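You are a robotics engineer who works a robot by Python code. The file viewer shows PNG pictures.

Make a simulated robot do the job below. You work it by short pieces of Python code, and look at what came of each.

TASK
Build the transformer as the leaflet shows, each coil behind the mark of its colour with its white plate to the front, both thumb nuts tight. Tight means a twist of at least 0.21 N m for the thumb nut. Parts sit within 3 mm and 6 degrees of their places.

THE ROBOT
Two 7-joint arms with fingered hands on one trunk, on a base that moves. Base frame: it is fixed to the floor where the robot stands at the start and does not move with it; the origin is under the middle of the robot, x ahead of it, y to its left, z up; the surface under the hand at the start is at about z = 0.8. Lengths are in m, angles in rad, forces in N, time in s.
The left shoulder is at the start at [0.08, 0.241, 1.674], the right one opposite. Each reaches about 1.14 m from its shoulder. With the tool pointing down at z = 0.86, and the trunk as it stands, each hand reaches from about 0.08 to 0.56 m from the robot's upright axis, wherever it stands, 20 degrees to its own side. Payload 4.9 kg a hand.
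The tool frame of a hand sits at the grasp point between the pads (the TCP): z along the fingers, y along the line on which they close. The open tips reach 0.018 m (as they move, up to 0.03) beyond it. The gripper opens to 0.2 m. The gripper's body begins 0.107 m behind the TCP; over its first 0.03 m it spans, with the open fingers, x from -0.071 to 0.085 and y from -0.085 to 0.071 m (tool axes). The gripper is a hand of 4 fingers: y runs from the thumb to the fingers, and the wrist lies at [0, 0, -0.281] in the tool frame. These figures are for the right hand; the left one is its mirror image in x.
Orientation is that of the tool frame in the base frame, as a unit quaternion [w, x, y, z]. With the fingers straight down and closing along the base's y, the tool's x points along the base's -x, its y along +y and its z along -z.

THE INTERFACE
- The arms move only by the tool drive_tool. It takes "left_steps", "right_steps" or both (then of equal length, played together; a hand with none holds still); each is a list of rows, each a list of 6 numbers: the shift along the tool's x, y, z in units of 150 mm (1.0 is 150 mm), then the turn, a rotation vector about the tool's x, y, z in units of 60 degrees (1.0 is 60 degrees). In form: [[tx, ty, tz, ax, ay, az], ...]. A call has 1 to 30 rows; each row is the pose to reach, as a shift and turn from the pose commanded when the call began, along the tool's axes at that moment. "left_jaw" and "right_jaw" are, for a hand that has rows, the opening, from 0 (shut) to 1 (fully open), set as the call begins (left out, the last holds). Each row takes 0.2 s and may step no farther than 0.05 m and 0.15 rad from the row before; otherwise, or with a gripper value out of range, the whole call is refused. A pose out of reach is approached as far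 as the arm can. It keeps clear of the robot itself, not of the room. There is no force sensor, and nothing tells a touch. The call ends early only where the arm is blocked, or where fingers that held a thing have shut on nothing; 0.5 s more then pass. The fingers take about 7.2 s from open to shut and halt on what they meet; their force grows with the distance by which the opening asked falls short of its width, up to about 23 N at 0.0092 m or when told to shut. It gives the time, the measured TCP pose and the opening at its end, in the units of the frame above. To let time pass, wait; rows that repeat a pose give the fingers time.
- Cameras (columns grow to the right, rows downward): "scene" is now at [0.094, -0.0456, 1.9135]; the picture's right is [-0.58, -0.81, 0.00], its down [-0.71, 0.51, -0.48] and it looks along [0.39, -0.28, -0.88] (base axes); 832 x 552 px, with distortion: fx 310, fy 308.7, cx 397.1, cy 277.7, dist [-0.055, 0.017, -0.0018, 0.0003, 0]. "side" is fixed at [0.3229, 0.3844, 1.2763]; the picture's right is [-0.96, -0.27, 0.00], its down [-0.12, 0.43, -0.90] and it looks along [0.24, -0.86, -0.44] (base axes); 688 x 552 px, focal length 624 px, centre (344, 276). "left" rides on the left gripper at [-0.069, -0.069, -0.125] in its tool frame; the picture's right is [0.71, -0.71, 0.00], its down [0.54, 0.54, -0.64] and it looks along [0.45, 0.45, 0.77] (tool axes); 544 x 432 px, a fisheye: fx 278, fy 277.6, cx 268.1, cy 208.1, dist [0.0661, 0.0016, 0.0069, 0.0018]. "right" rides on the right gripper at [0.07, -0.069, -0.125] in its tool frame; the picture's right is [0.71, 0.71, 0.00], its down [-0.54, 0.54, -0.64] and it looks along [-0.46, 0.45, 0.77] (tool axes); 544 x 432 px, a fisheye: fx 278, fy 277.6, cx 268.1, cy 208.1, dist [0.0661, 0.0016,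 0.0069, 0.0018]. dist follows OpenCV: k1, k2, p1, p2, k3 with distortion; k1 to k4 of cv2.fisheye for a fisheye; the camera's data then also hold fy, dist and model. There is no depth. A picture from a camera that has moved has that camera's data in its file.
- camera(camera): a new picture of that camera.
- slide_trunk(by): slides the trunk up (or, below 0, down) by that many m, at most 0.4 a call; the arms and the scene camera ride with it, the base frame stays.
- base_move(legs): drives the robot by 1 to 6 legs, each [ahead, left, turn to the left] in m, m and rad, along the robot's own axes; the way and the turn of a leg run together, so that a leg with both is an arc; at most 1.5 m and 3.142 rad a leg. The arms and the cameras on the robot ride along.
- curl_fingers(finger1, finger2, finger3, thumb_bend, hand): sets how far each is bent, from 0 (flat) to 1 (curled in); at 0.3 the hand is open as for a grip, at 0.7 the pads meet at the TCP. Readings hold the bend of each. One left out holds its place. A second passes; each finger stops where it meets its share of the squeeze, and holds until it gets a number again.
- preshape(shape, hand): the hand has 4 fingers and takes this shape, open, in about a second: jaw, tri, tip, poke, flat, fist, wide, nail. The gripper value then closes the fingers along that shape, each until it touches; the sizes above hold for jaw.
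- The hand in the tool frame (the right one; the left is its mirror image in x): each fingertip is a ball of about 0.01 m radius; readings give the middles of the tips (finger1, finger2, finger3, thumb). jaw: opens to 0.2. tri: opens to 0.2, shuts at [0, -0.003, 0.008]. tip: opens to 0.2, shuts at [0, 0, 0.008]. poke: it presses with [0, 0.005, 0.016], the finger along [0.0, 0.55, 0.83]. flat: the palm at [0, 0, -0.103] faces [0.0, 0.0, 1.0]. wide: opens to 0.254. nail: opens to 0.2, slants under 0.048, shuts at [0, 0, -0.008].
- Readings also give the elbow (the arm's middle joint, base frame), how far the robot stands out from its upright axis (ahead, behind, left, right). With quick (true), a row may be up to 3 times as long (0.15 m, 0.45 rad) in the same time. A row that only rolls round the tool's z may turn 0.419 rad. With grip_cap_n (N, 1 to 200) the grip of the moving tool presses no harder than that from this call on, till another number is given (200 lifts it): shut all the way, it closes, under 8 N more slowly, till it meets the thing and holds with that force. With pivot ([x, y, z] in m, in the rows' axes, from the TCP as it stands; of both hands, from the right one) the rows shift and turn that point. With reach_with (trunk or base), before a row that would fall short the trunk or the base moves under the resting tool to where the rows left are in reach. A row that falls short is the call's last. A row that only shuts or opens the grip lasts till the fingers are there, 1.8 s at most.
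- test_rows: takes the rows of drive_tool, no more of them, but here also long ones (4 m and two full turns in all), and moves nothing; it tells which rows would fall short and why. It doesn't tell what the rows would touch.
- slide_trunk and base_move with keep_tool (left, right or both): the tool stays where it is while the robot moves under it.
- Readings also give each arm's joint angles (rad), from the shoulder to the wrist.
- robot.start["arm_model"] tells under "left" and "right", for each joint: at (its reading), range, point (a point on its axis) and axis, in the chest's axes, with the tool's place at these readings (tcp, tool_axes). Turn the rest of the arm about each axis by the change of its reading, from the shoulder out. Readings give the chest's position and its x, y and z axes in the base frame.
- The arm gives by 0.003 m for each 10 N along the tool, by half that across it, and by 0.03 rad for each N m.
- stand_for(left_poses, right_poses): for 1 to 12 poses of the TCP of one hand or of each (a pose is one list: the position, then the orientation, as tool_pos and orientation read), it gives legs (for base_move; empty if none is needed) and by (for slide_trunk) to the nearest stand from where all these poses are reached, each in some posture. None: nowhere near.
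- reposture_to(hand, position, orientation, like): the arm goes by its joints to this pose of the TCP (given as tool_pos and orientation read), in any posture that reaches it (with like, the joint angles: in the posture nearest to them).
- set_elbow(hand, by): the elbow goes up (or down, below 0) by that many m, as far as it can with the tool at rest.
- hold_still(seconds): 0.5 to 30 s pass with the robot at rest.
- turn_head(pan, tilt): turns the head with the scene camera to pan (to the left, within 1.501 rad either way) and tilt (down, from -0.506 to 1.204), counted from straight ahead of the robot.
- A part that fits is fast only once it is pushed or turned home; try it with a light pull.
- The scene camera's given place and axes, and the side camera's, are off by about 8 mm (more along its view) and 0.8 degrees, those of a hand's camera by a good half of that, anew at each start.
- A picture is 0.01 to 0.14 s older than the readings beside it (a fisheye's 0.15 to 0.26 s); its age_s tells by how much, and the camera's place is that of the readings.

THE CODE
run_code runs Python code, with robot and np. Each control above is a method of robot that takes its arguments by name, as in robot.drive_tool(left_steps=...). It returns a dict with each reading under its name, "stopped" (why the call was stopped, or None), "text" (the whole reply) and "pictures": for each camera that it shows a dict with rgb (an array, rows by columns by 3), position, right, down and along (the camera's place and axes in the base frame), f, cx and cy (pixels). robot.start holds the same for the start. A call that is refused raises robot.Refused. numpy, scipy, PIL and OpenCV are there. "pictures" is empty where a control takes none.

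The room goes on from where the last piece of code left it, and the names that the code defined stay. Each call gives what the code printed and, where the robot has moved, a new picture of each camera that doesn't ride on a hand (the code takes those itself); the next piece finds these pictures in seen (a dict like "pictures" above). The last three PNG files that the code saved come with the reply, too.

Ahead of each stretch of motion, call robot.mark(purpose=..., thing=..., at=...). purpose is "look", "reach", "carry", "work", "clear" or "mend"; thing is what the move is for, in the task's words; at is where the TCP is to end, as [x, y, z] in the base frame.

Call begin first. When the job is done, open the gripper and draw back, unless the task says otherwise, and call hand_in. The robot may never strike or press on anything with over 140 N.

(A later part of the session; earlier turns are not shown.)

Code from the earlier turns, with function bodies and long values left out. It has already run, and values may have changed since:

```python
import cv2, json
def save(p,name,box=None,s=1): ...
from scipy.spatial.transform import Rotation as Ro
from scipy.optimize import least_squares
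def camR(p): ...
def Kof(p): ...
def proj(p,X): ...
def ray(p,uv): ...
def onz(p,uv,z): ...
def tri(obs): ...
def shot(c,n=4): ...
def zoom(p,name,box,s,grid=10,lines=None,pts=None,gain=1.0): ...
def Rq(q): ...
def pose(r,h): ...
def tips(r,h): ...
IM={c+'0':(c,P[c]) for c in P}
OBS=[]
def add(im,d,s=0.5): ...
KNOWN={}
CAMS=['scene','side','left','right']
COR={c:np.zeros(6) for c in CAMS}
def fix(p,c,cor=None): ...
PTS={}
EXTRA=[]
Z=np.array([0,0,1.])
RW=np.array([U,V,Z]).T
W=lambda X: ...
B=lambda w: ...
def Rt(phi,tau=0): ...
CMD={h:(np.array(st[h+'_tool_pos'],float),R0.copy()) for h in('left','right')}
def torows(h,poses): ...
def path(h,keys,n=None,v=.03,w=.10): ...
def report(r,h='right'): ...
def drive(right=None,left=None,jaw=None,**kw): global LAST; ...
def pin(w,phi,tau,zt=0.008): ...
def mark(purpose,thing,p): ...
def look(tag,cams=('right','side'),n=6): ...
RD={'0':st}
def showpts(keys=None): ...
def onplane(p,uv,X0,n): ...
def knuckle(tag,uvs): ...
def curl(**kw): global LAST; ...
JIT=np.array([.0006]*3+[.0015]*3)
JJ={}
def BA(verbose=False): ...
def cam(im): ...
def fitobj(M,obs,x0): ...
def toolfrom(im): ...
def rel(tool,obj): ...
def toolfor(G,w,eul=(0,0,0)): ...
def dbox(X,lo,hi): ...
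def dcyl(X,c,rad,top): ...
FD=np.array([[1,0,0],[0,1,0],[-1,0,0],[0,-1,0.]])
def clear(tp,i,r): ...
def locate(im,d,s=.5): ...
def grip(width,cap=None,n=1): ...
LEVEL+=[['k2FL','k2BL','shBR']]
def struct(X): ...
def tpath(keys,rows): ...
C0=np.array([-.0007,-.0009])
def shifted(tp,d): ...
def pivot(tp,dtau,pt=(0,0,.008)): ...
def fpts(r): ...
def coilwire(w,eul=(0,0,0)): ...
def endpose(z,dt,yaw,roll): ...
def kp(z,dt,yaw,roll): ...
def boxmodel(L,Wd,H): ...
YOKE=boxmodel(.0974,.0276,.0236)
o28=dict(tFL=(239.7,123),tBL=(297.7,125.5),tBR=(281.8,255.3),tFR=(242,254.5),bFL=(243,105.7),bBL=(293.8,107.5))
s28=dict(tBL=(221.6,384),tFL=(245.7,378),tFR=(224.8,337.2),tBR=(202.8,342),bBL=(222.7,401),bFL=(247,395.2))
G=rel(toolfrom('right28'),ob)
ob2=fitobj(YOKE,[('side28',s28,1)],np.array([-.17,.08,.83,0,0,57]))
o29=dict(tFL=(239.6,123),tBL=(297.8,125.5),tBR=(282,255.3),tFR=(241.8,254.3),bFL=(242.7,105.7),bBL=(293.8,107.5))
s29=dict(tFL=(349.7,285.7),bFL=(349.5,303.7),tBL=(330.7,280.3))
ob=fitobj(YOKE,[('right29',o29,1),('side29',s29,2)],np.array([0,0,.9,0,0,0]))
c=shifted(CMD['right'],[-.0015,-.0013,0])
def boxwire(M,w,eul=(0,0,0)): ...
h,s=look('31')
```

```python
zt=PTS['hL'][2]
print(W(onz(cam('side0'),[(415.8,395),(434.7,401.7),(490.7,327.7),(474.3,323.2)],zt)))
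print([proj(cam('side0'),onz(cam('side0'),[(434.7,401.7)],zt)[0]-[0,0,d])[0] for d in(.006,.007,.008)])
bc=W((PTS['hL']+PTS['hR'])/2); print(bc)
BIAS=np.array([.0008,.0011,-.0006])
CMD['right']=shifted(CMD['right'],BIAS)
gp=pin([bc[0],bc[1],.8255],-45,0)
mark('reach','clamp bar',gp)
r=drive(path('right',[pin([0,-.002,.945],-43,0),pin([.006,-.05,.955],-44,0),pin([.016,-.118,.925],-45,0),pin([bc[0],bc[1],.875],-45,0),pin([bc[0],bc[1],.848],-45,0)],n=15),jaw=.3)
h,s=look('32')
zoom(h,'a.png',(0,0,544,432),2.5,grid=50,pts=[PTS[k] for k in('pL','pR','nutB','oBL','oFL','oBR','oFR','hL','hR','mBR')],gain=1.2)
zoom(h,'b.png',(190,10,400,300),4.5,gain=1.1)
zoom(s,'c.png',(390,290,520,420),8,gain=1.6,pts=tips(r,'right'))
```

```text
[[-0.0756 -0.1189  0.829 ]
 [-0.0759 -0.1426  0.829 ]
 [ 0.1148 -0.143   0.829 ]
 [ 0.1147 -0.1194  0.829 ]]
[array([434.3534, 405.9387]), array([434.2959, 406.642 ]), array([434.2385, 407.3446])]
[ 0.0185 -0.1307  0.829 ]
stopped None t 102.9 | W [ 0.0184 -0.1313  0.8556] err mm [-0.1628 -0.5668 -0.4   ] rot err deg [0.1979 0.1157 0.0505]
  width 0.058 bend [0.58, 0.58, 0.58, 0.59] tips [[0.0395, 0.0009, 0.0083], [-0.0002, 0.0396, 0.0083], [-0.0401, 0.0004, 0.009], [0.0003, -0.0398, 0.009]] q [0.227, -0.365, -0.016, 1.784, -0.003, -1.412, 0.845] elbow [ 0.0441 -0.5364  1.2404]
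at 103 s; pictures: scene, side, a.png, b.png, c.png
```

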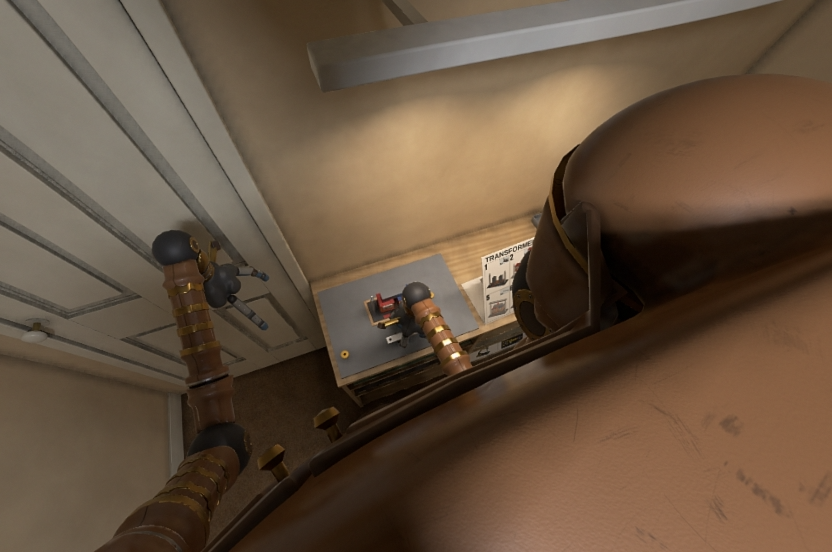

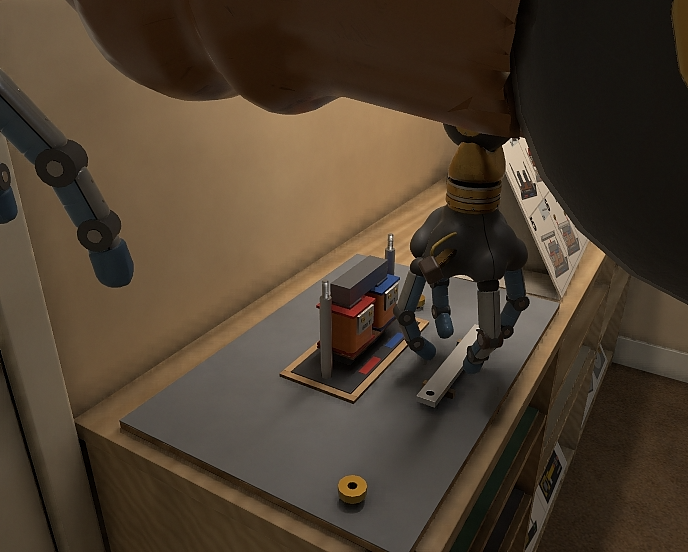

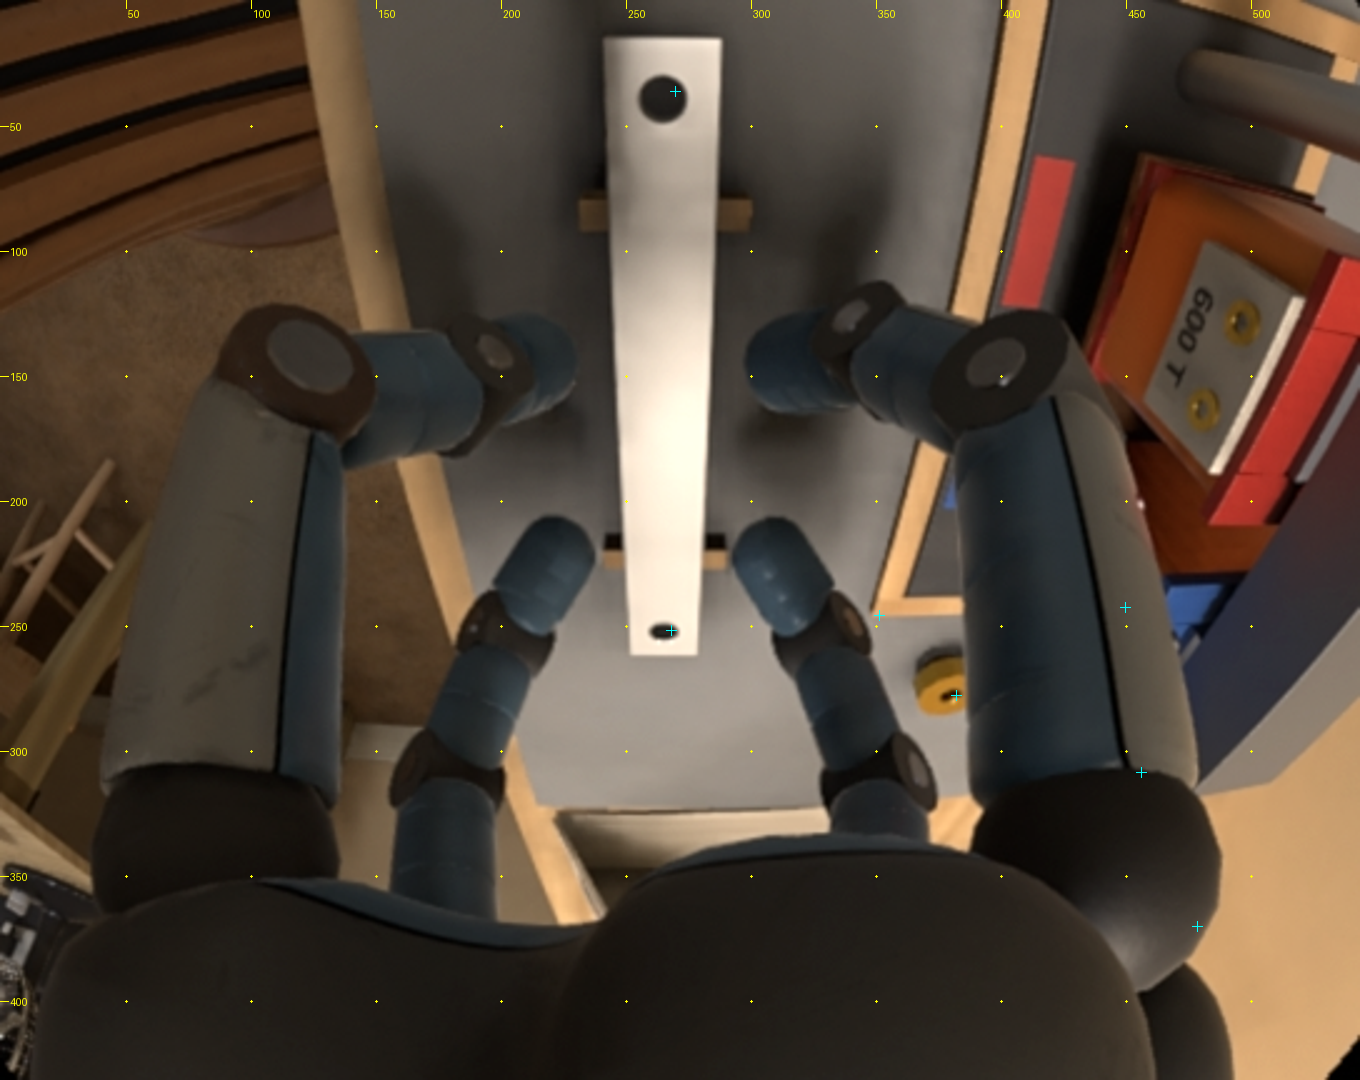

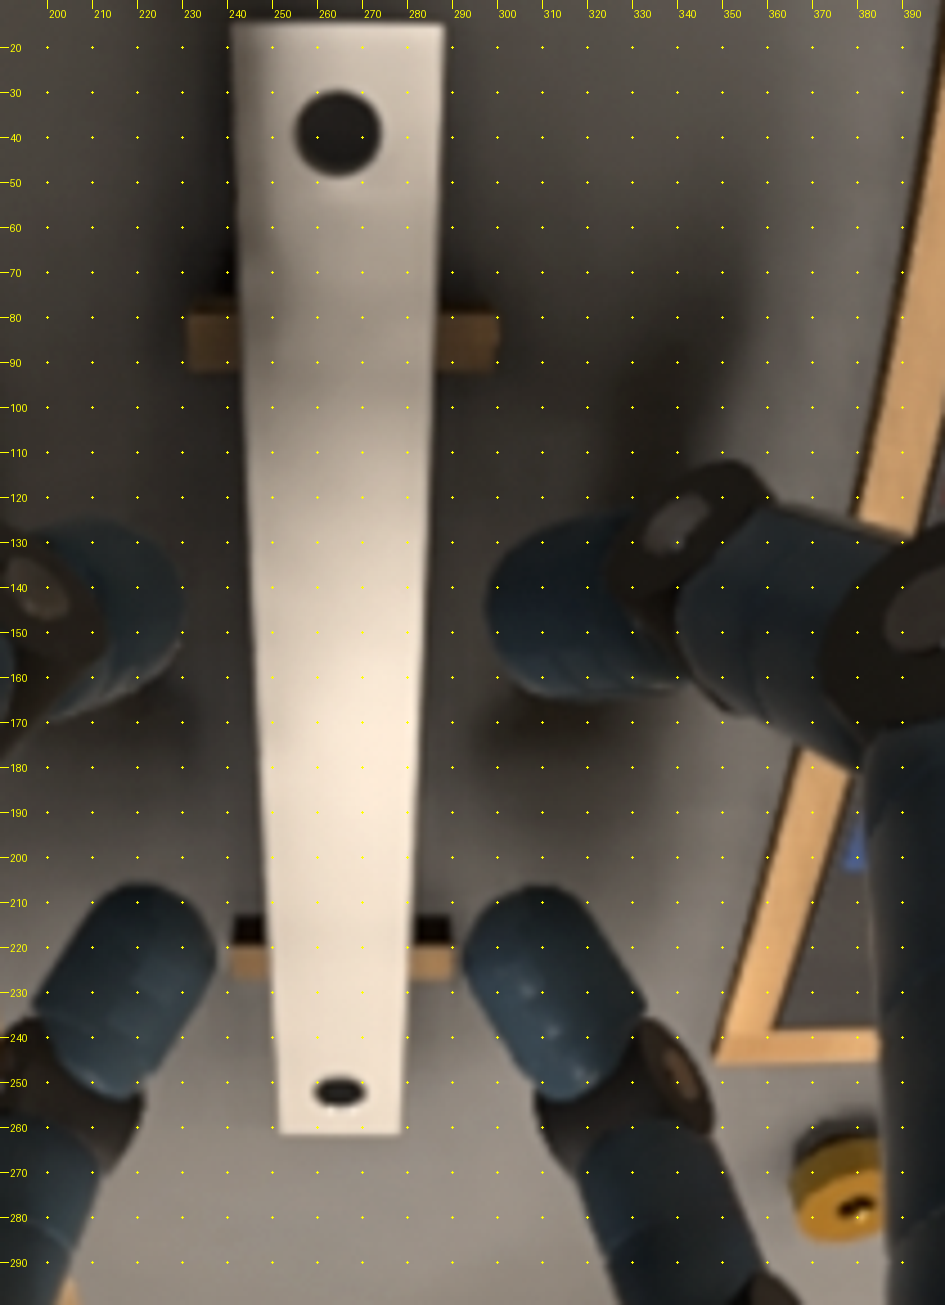

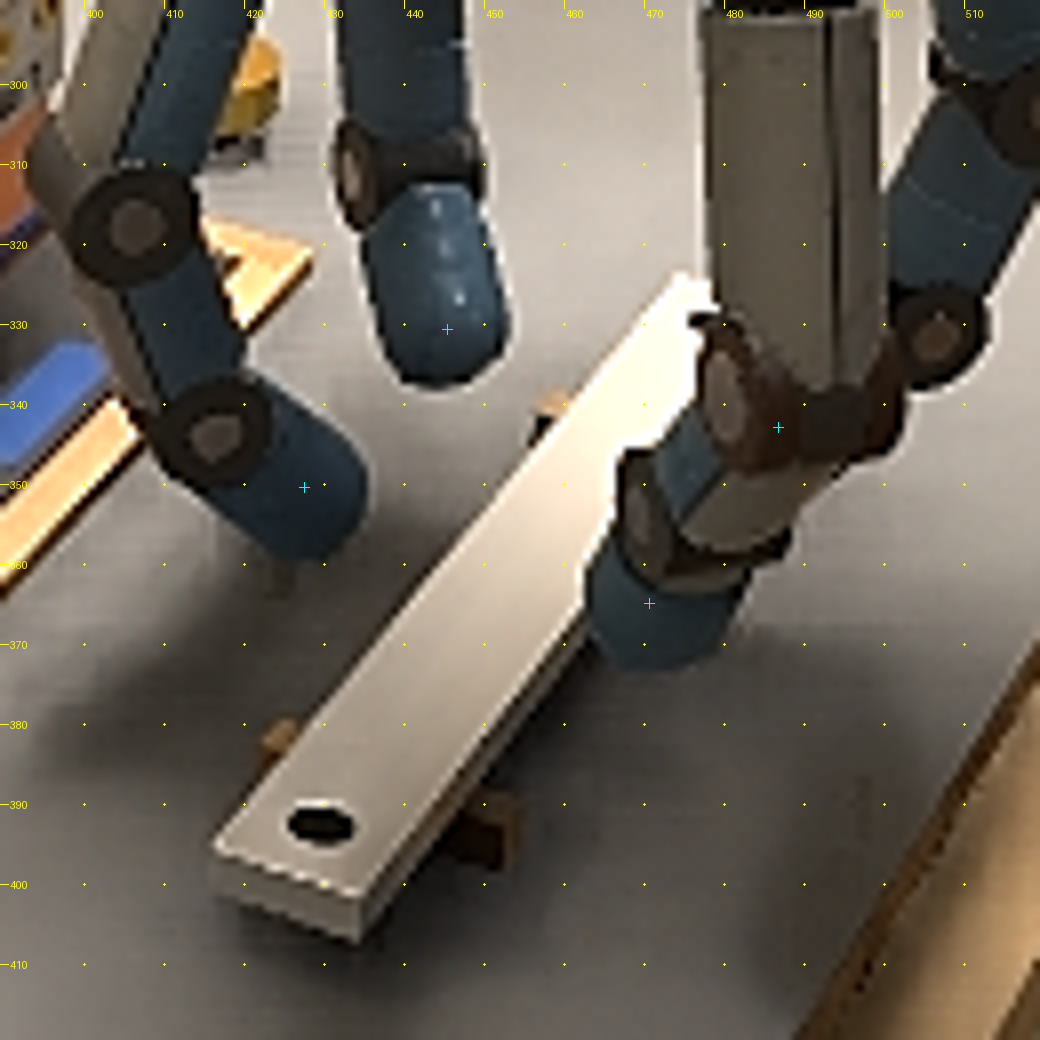

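```python
mp=[];mR=[]
for k in RD:
    if 'right'+k in IM:
        t,R=pose(RD[k],'right'); p=IM['right'+k][1]; mp.append(R.T@(p['position']-t)); mR.append(R.T@camR(p))
MP=np.mean(mp,0); MR=Ro.from_matrix(mR).mean().as_matrix(); print(MP,np.std(mp,0))
pT=dict(IM['right32'][1]); pT['position']=MP; pT['right'],pT['down'],pT['along']=MR.T; IM['T']=('right',pT)
for i,uv in enumerate([(315.5,144.5),(307.3,221.3),(222.3,220.7),(212.5,143.8)]):
    KNOWN['T%d'%i]=FD[i]*.0398+Z*.0083; add('T',{'T%d'%i:uv},1.0)
add('right32',dict(hL=(264.7,39),hR=(265,252.1),oFR=(348,246.3),iFR=(360.7,238.3),nutB=(379.6,277.8),wFL=(240.7,14.5),wBL=(288.5,15),wFR=(251.5,261.7),wBR=(278.5,261.8)))
add('side0',dict(wBL=(415.8,395),wFL=(434.7,401.7),wFR=(490.7,327.7),wBR=(474.3,323.2)))
LEVEL[1]+=['wBL','wFL','wFR','wBR']
def BA():
    names=sorted({o[1] for o in OBS if o[1] not in KNOWN})
    for n in names:
        if n not in PTS:
            ob=[(cam(o[0]),o[2]) for o in OBS if o[1]==n]
            PTS[n]=tri(ob)[0] if len(ob)>1 else onz(ob[0][0],ob[0][1],0.88)[0]
    ims=sorted({o[0] for o in OBS})
    jit=[i for i in ims if IM[i][0]!='side' and i!='T']
    x0=np.concatenate([COR[c] for c in CAMS]+[PTS[n] for n in names]+[JJ.get(i,np.zeros(6)) for i in jit])
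    by={i:[o for o in OBS if o[0]==i] for i in ims}
    n0=24+3*len(names)
    def f(x,det=False):
        cor={c:x[6*i:6*i+6] for i,c in enumerate(CAMS)}
        X=dict(KNOWN); X.update({n:x[24+3*i:27+3*i] for i,n in enumerate(names)})
        r=[];D={}
        for im in ims:
            c,p=IM[im]; d=cor[c]
            if im in jit:
                j=x[n0+6*jit.index(im):][:6]; d=d+j; r.append(j/JIT)
            q=fix(p,c,d)
            e=proj(q,[X[o[1]] for o in by[im]])-np.array([o[2] for o in by[im]])
            if det: D[im]={o[1]:np.round(v,1) for o,v in zip(by[im],e)}
            r.append((e/np.array([o[3] for o in by[im]])[:,None]).ravel())
        for c in CAMS:
            k=1 if c in('scene','side') else .6
            r.append(cor[c]/(k*np.array([.005,.005,.008,.009,.009,.009])))
        for L in LEVEL:
            z=np.array([X[n][2] for n in L if n in X]); r.append((z-z.mean())/.0001)
        for g in EXTRA: r.append(np.atleast_1d(g(X)))
        return D if det else np.concatenate(r)
    s=least_squares(f,x0,loss='soft_l1',f_scale=2,x_scale=.01,max_nfev=15)
    x=s.x
    for i,c in enumerate(CAMS): COR[c]=x[6*i:6*i+6]
    for i,n in enumerate(names): PTS[n]=x[24+3*i:27+3*i]
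    for i,n in enumerate(jit): JJ[n]=x[n0+6*i:][:6]
    for im,d in f(x,True).items():
        print(im,'rms %.2f'%np.sqrt(np.mean([v@v for v in d.values()])),{k:v.tolist() for k,v in d.items() if np.abs(v).max()>1.0},np.round(1e3*JJ.get(im,np.zeros(1)),1))
    print(COR['right'],COR['side'])
BA(); showpts(['pL','pR','sL','sR','hL','hR','wBL','wFL','wFR','wBR','nutA','nutB','mBL','t1BL','k2FL'])
print(W(toolfrom('right32')[0])-W(CMD['right'][0]))
```

```text
[ 0.0688 -0.0695 -0.1256] [0.0008 0.0009 0.0009]
T rms 2.01 {'T0': [0.9, 1.9], 'T2': [1.6, -0.2], 'T3': [1.9, 2.3]} [0.]
left0 rms 0.38 {} [ 0.1 -0.   0.1 -0.4  0.5  0.2]
right0 rms 0.69 {'pR': [0.8, 2.3]} [ 0.3  0.1 -0.2  0.   0.8  0.1]
right1 rms 0.40 {} [-0.3  0.2 -0.1 -0.7 -1.   0.6]
right10 rms 0.49 {} [ 0.1 -1.   0.1  0.7 -0.4  0.3]
right11 rms 0.35 {} [-0.7 -0.3  0.1 -0.  -0.6 -0.1]
right15 rms 0.61 {'pR': [-0.5, 1.6]} [-0.1  0.6 -0.4  0.  -0.7 -0.2]
right19 rms 0.29 {} [-0.  -0.1  0.7  0.1  0.  -0.2]
right2 rms 0.60 {} [ 0.3  0.5 -0.1  0.5  0.2  1. ]
right22 rms 0.32 {} [-0.4 -0.2 -0.3 -0.1  0.  -0.2]
right26 rms 0.29 {} [-1.1  1.  -0.9 -0.6 -1.5 -0.3]
right29 rms 0.39 {} [ 0.4 -1.3 -0.5  0.5  0.5 -0.1]
right3 rms 0.41 {} [-0.5 -0.3  0.8  0.6 -0.5  0.3]
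right32 rms 0.24 {} [ 0.9 -0.6 -0.8  0.6  0.4  0.6]
right6 rms 0.35 {} [-0.3  0.1  0.9 -2.6  1.1 -2.7]
right7 rms 0.36 {} [-1.  -0.7  0.1  1.  -0.3 -0.5]
scene0 rms 0.29 {} [-0.   0.  -0.1 -0.1  0.1  0.1]
side0 rms 0.58 {'t2': [-1.5, -0.1], 't1_3': [0.1, 1.6]} [0.]
[ 0.0017 -0.0003 -0.0031 -0.0117  0.0025 -0.003 ] [0.0028 0.0017 0.0069 0.     0.0062 0.0008]
pL [-0.0832 -0.0015  0.9497]; pR [ 0.0809 -0.0014  0.9496]; sL [-0.0832 -0.0015  0.9277]; sR [ 0.0809 -0.0014  0.9277]; hL [-0.0634 -0.1316  0.8292]; hR [ 0.1002 -0.1315  0.8292]; wBL [-0.0758 -0.1198  0.8292]; wFL [-0.076  -0.1436  0.8292]; wFR [ 0.1137 -0.1436  0.8292]; wBR [ 0.1138 -0.1197  0.8292]; nutA [-0.2342 -0.1268  0.8282]; nutB [ 0.1447 -0.0157  0.8282]; mBL [-0.2704  0.1589  0.8116]; t1BL [-0.0486  0.0111  0.9041]; k2FL [ 0.0196 -0.015   0.8433]; 
[ 0.0006 -0.0004 -0.0008]
at 103 s; pictures: none, as the robot has not moved
```

```python
C0=W((PTS['pL']+PTS['pR'])/2)[:2]
gp=pin([.0183,-.131,.8258],-45,0)
r=drive(path('right',[gp],n=4))
if not r['stopped'] and np.linalg.norm(pose(r,'right')[0]-gp[0])<.003:
    r=grip(0,10,12)
    h,s=look('33')
    zoom(h,'a.png',(190,10,340,300),4,gain=1.1)
    if not r['stopped'] and .025<r['right_width']<.055:
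        mark('carry','clamp bar',pin([C0[0],C0[1],.935],-45,0))
        r=drive(path('right',[shifted(gp,[0,0,.022])],n=5))
        h,s=look('34')
        zoom(h,'b.png',(190,10,340,300),4,gain=1.1)
        zoom(s,'c.png',(390,290,520,420),8,gain=1.6)
```

```text
stopped None t 104.1 | W [ 0.0186 -0.1311  0.8347] err mm [ 0.3274 -0.1286  0.9   ] rot err deg [0.1979 0.1157 0.0505]
  width 0.058 bend [0.58, 0.58, 0.58, 0.59] tips [[0.0395, 0.0009, 0.0083], [-0.0002, 0.0396, 0.0083], [-0.0401, 0.0004, 0.009], [0.0003, -0.0398, 0.009]] q [0.227, -0.353, -0.017, 1.719, -0.003, -1.361, 0.846] elbow [ 0.0434 -0.5321  1.237 ]
stopped None t 107.6 | W [ 0.0187 -0.1312  0.8344] err mm [ 0.3543 -0.2249  0.6   ] rot err deg [0.1979 0.1157 0.0505]
  width 0.0345 bend [0.64, 0.64, 0.65, 0.63] tips [[0.0268, 0.0028, 0.007], [0.0033, 0.0259, 0.0074], [-0.0239, -0.0025, 0.0071], [0.0002, -0.0251, 0.0069]] q [0.227, -0.353, -0.016, 1.719, -0.003, -1.36, 0.846] elbow [ 0.0434 -0.5321  1.237 ]
stopped None t 108.9 | W [ 0.0184 -0.1314  0.8568] err mm [ 0.0923 -0.402   1.    ] rot err deg [0.2968 0.1735 0.0505]
  width 0.0342 bend [0.64, 0.64, 0.65, 0.63] tips [[0.0268, 0.0028, 0.007], [0.0012, 0.0263, 0.0071], [-0.0239, -0.0025, 0.0071], [0.0002, -0.0251, 0.0069]] q [0.227, -0.367, -0.017, 1.785, -0.003, -1.412, 0.846] elbow [ 0.0436 -0.5373  1.2383]
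at 109 s; pictures: scene, side, a.png, b.png, c.png
```

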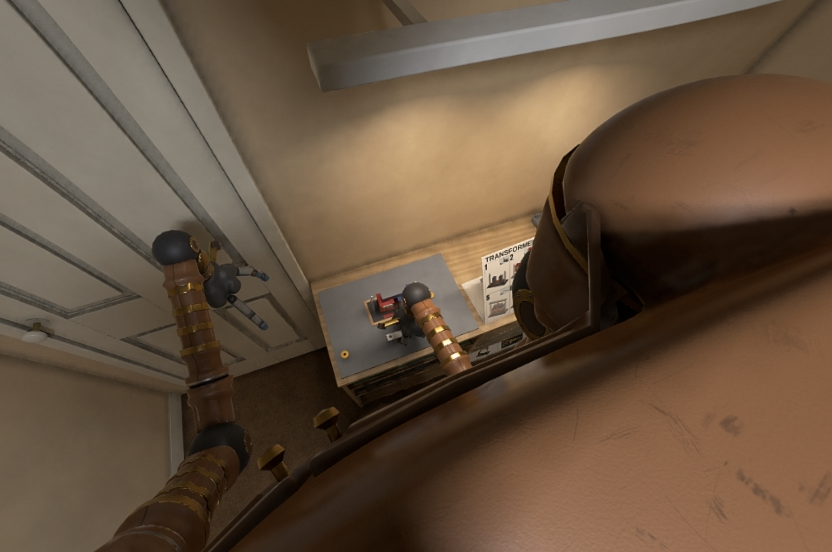

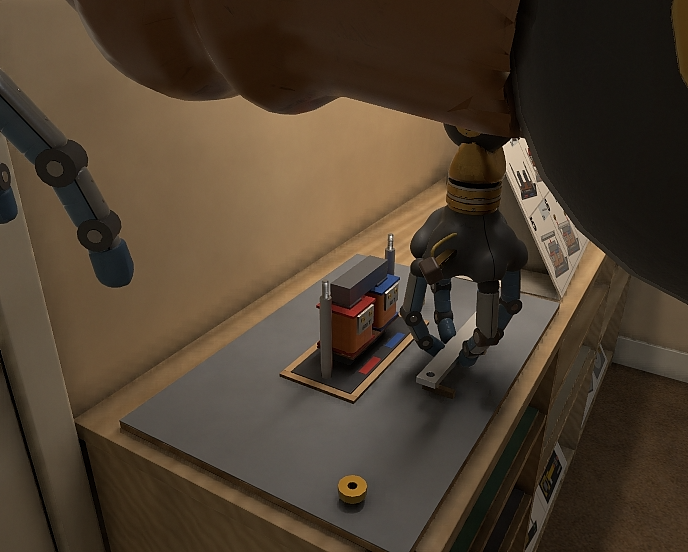

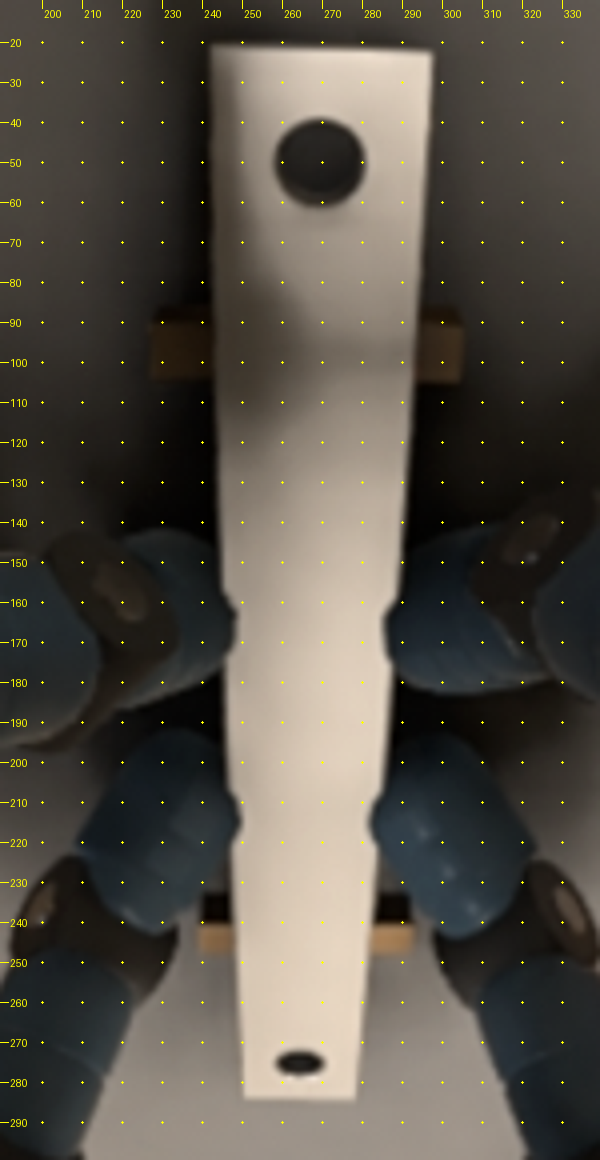

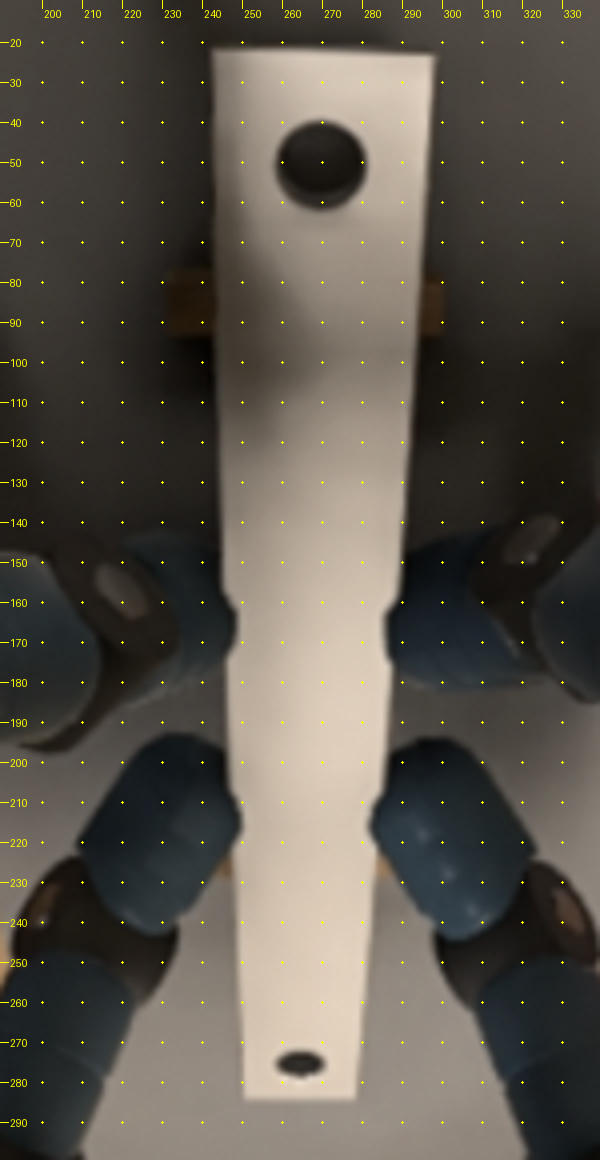

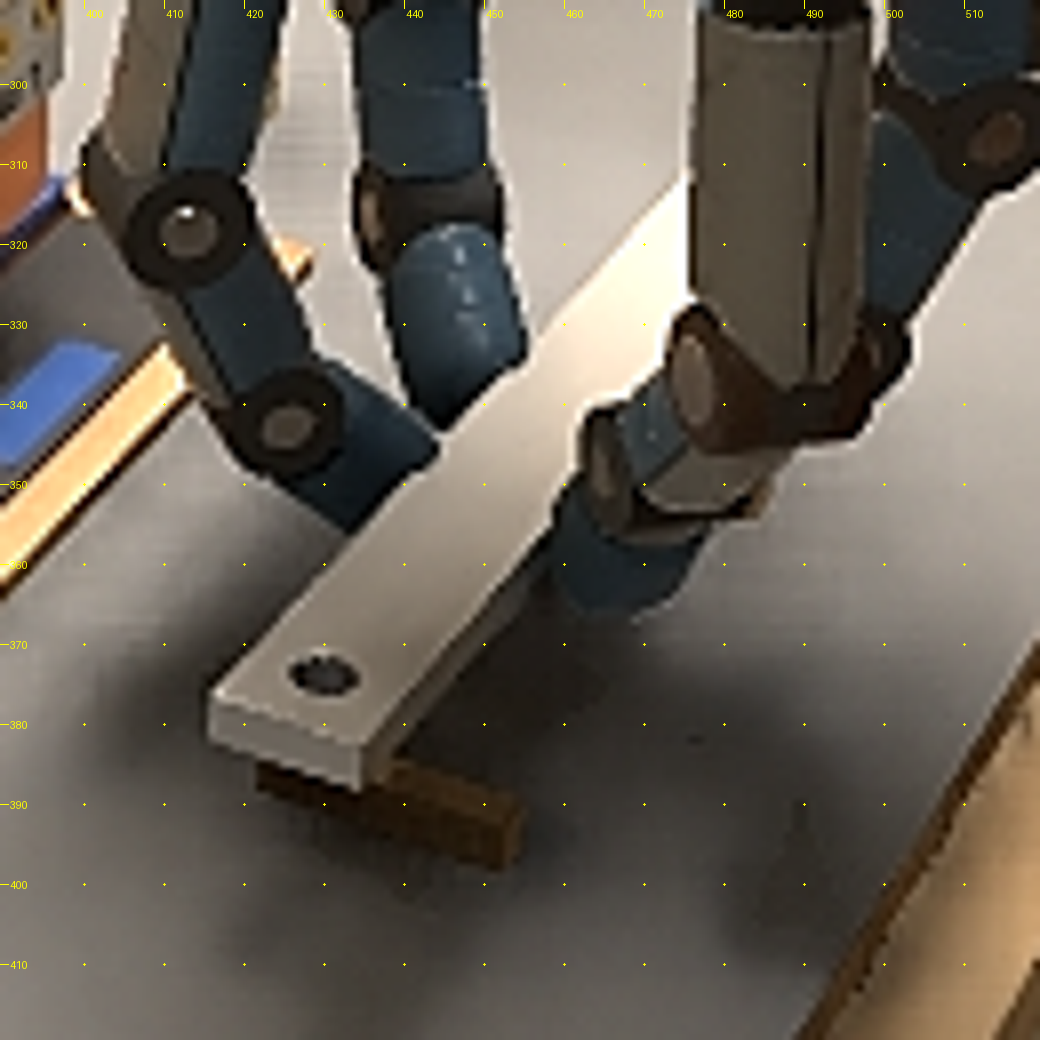

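```python
BAR=boxmodel(.1897,.0239,.0075); BAR['hL']=np.array([-.082,0,.0075]); BAR['hR']=np.array([.082,0,.0075])
def blob(p,uv,rad,dark=True,ch=None):
    a=p['rgb'].astype(float); a=a.mean(2) if ch is None else a@np.array(ch,float)
    S=6; x0,y0=int(uv[0]-rad-2),int(uv[1]-rad-2); n=int(2*rad+5)
    q=cv2.resize(a[y0:y0+n,x0:x0+n],None,fx=S,fy=S,interpolation=cv2.INTER_CUBIC)
    if dark: q=-q
    cy,cx=int((uv[1]-y0+.5)*S),int((uv[0]-x0+.5)*S)
    th=(np.median(q[cy-4:cy+5,cx-4:cx+5])+np.percentile(q,20))/2
    nl,lab=cv2.connectedComponents((q>th).astype(np.uint8)); m=(lab==lab[cy,cx]).astype(np.uint8)
    c=max(cv2.findContours(m,cv2.RETR_EXTERNAL,cv2.CHAIN_APPROX_NONE)[0],key=len)[:,0].astype(np.float32)
    e=cv2.fitEllipse(c); return (round((e[0][0]+.5)/S-.5+x0,2),round((e[0][1]+.5)/S-.5+y0,2)),np.round(np.array(e[1])/S,1)
h=cam('right34'); b1=blob(h,(269.7,50.7),15); b2=blob(h,(264.5,275.2),6); print(b1,b2)
o34=dict(tFL=(242.3,21.3),tBL=(298,23),tFR=(250.3,284),tBR=(278.4,284.2),hL=b1[0],hR=b2[0])
s34=dict(tBL=(415.5,376),tFL=(434.7,382.3),bFL=(434.5,388.5),bBL=(415.5,381.8),hL=(430,373.8))
ob=fitobj(BAR,[('right34',o34,1)],np.array([.02,-.13,.84,0,0,0]))
G=rel(toolfrom('right34'),ob); print(G)
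e=Ro.from_matrix(RW.T@ob[1]).as_euler('xyz'); e[0]=0
G=rel(toolfrom('right34'),(ob[0],RW@Ro.from_euler('xyz',e).as_matrix()))
r=drive(path('right',[toolfor(G,[.016,-.125,.915]),toolfor(G,[.008,-.075,.968]),toolfor(G,[C0[0],-.012,.972]),toolfor(G,[*C0,.954])],n=16))
h,s=look('35')
zoom(h,'a.png',(0,0,544,432),2.5,grid=50,pts=[PTS[k] for k in('pL','pR','nutB','oBL','oFL','oBR','oFR','iFL','iBL','mBR')],gain=1.2)
zoom(h,'b.png',(190,0,360,300),4.5,gain=1.4)
zoom(s,'c.png',(300,205,420,325),9,gain=1.7)
```

```text
((269.67, 51.12), array([22.2, 22.7])) ((264.65, 275.44), array([ 6.1, 11.6]))
obj W [ 0.0205 -0.1305  0.8449] deg [-0.224   0.4862 -0.8518] res [-0.1  0.4  0.2 -0.1 -0.2  0.   0.2  0.  -0.1 -0.3 -0.1 -0.1]
(array([-0.0013,  0.002 ,  0.0108]), array([[-0.7192,  0.6949,  0.0019],
       [ 0.6948,  0.7191,  0.0081],
       [ 0.0043,  0.0072, -1.    ]]))
stopped None t 112.5 | W [-0.0037 -0.0023  0.9651] err mm [-0.1649 -0.2738  0.308 ] rot err deg [ 0.1449 -0.0907  0.1216]
  width 0.0337 bend [0.64, 0.64, 0.65, 0.63] tips [[0.0268, 0.0028, 0.007], [0.0012, 0.0263, 0.0071], [-0.0239, -0.0025, 0.0071], [0.0004, -0.0253, 0.0083]] q [0.216, -0.103, -0.047, 1.829, -0.01, -1.719, 0.867] elbow [ 0.0369 -0.4206  1.2261]
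at 112 s; pictures: scene, side, a.png, b.png, c.png
```

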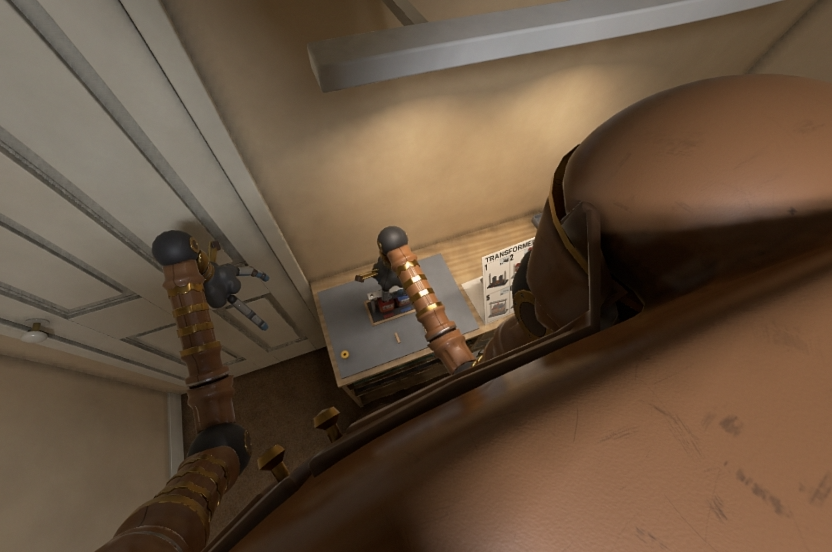

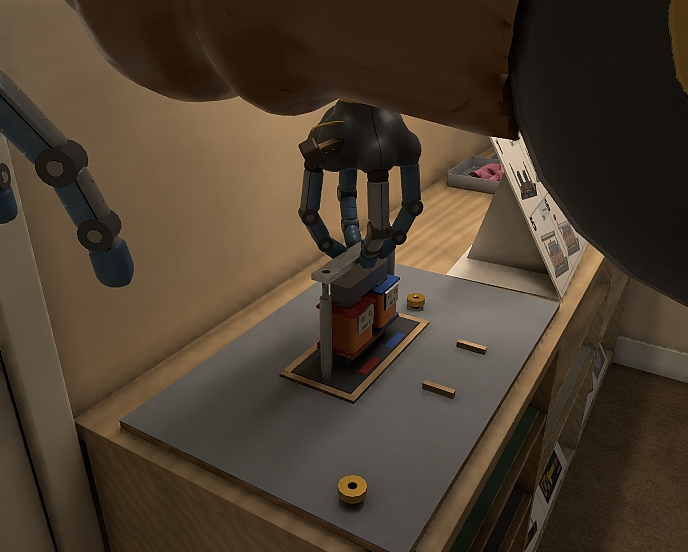

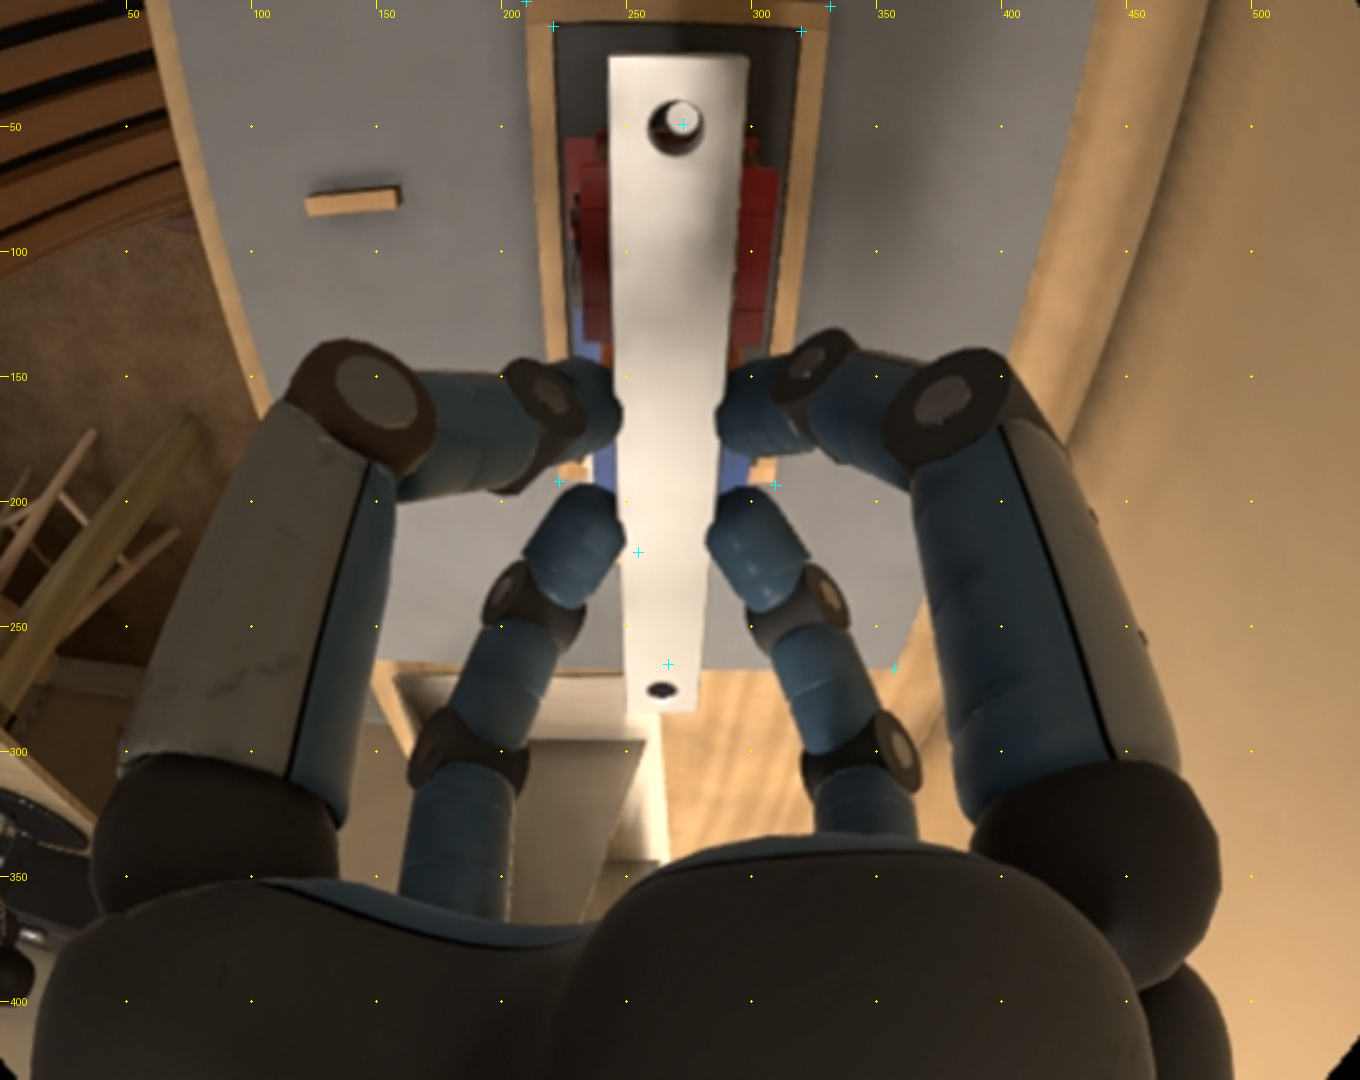

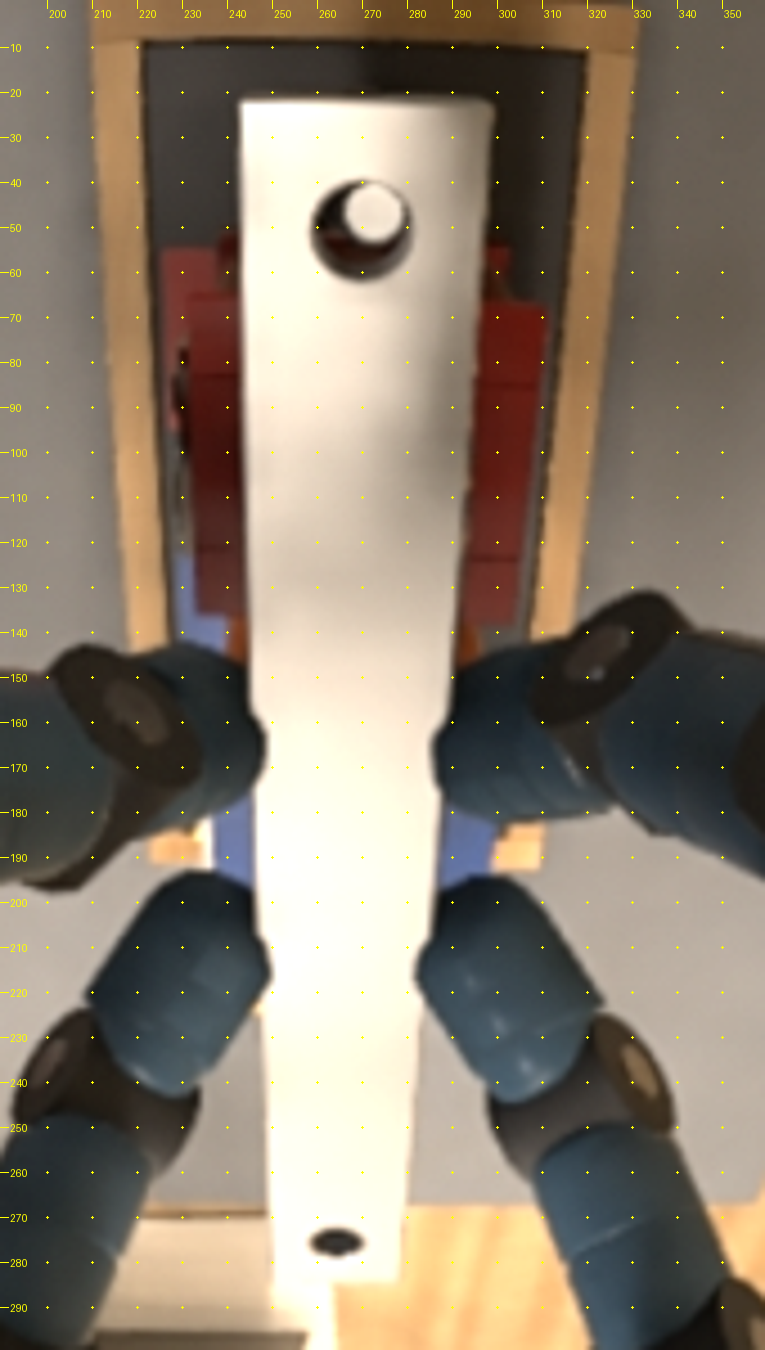

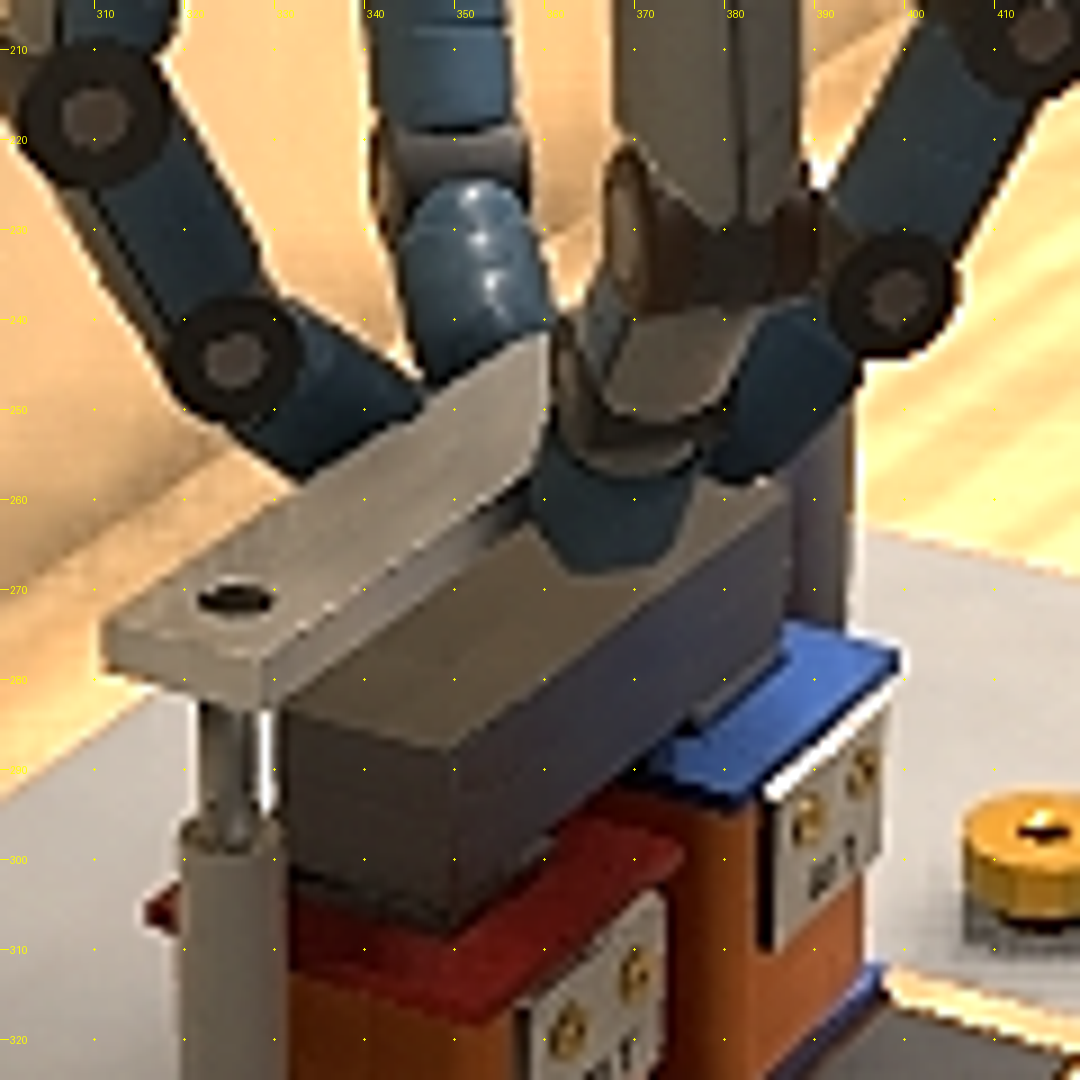

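```python
locate('right35',dict(iFL=(220.7,8.3),iBL=(319.8,11),oFR=(222.5,191.7),oBR=(309.6,193),pL=(272.5,46.9),mBR=(357.3,267.3)))
locate('right31',dict(pL=(276,65.5),sL=(274.7,53),sR=(260.3,281),pR=(260,305.3),iFL=(213,6),iBL=(330,12.3)))
h=cam('right35'); b2=blob(h,(264.3,275.5),6); print(b2)
o35=dict(tFL=(242.5,21.6),tBL=(299.5,22.3),tFR=(250,284.2),tBR=(278.2,284.5),hL=(269.8,50.8),hR=b2[0])
s35=dict(tBL=(310.8,273.3),bFL=(328.5,283.7),bBL=(311,279),hL=(325.6,271.2))
for obs in([('right35',o35,1)],[('right35',o35,1),('side35',s35,1)]):
    ob=fitobj(BAR,obs,np.array([0,0,.95,0,0,0]))
    print([W(ob[0]+ob[1]@(BAR[k]*[1,1,0])) for k in('hL','hR')])
print(W(PTS['pL']),W(PTS['pR']),W(onz(h,[(272.5,46.9)],.9497)),W(onz(cam('right31'),[(276,65.5),(260,305.3)],.9497)))
print('red corners',W(onz(h,[(231.5,64.5),(311.5,67),(232.7,136),(304,138.3)],.901)),W(onz(cam('right31'),[(221,79.5),(321,85),(223.5,162.7)],.901)))
```

```text
jit [ 0.1181  0.5748  1.1075 -0.2058  0.7514 -0.5043] res [-0.1  0.4  0.2  0.   0.5 -0.2 -0.2  0.2 -0.1  0.2  0.1 -0.6]
jit [ 0.0559  0.3539 -0.1243 -1.1147  1.3694 -0.4957] res [-0.1 -0.5 -0.5  0.5  0.3  0.1  0.3  0.3  0.4 -0.   0.   0. ]
((264.29, 275.6), array([ 6.1, 11.5]))
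obj W [-0.0014 -0.0029  0.9541] deg [-0.2361  0.4956 -0.0979] res [-0.1 -0.4 -0.2  0.4 -0.2 -0.   0.2 -0.1  0.3  0.1  0.   0.1]
[array([-0.0834, -0.0028,  0.9548]), array([ 0.0806, -0.0031,  0.9534])]
obj W [-0.0014 -0.0029  0.9539] deg [-0.5106  0.4151 -0.1088] res [ 0.  -0.5 -0.2  0.3 -0.2  0.   0.2 -0.1  0.4 -0.   0.   0.1  0.1 -0.2  0.3  0.1  0.   0.   0.3  0. ]
[array([-0.0834, -0.0028,  0.9545]), array([ 0.0806, -0.0031,  0.9533])]
[-0.0832 -0.0015  0.9497] [ 0.0809 -0.0014  0.9496] [[-0.0833 -0.0015  0.9497]] [[-0.083  -0.0015  0.9497]
 [ 0.0803 -0.0017  0.9497]]
red corners [[-0.0642 -0.0271  0.901 ]
 [-0.0638  0.0258  0.901 ]
 [-0.0106 -0.0284  0.901 ]
 [-0.0098  0.0254  0.901 ]] [[-0.0634 -0.028   0.901 ]
 [-0.0632  0.0256  0.901 ]
 [-0.0101 -0.0284  0.901 ]]
at 112 s; pictures: none, as the robot has not moved
```

```python
def turned(tp,eul,about=None):
    D=RW@Ro.from_euler('xyz',eul,degrees=True).as_matrix()@RW.T; c=tp[0]+tp[1][:,2]*.008 if about is None else about
    return c+D@(tp[0]-c),D@tp[1]
base=shifted(turned(CMD['right'],(0,-.4,.1)),[.0001,.0014,0]); zb=.954
r=drive(tpath([shifted(base,[0,0,-.0015]),shifted(base,[0,0,.9455-zb])],[3,7]))
h,s=look('36')
zoom(h,'b.png',(190,0,360,310),4.5,gain=1.2)
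zoom(s,'c.png',(300,205,420,325),9,gain=1.7)
```

```text
stopped None t 114.4 | W [-0.0054 -0.0017  0.9563] err mm [-1.923  -1.1143  0.0084] rot err deg [0.1442 0.3094 0.0221]
  width 0.0338 bend [0.64, 0.64, 0.65, 0.63] tips [[0.0268, 0.0028, 0.007], [0.0012, 0.0263, 0.0071], [-0.0239, -0.0025, 0.0071], [0.0004, -0.0253, 0.0083]] q [0.215, -0.099, -0.045, 1.805, -0.009, -1.698, 0.867] elbow [ 0.0397 -0.4206  1.2273]
at 114 s; pictures: scene, side, b.png, c.png
```

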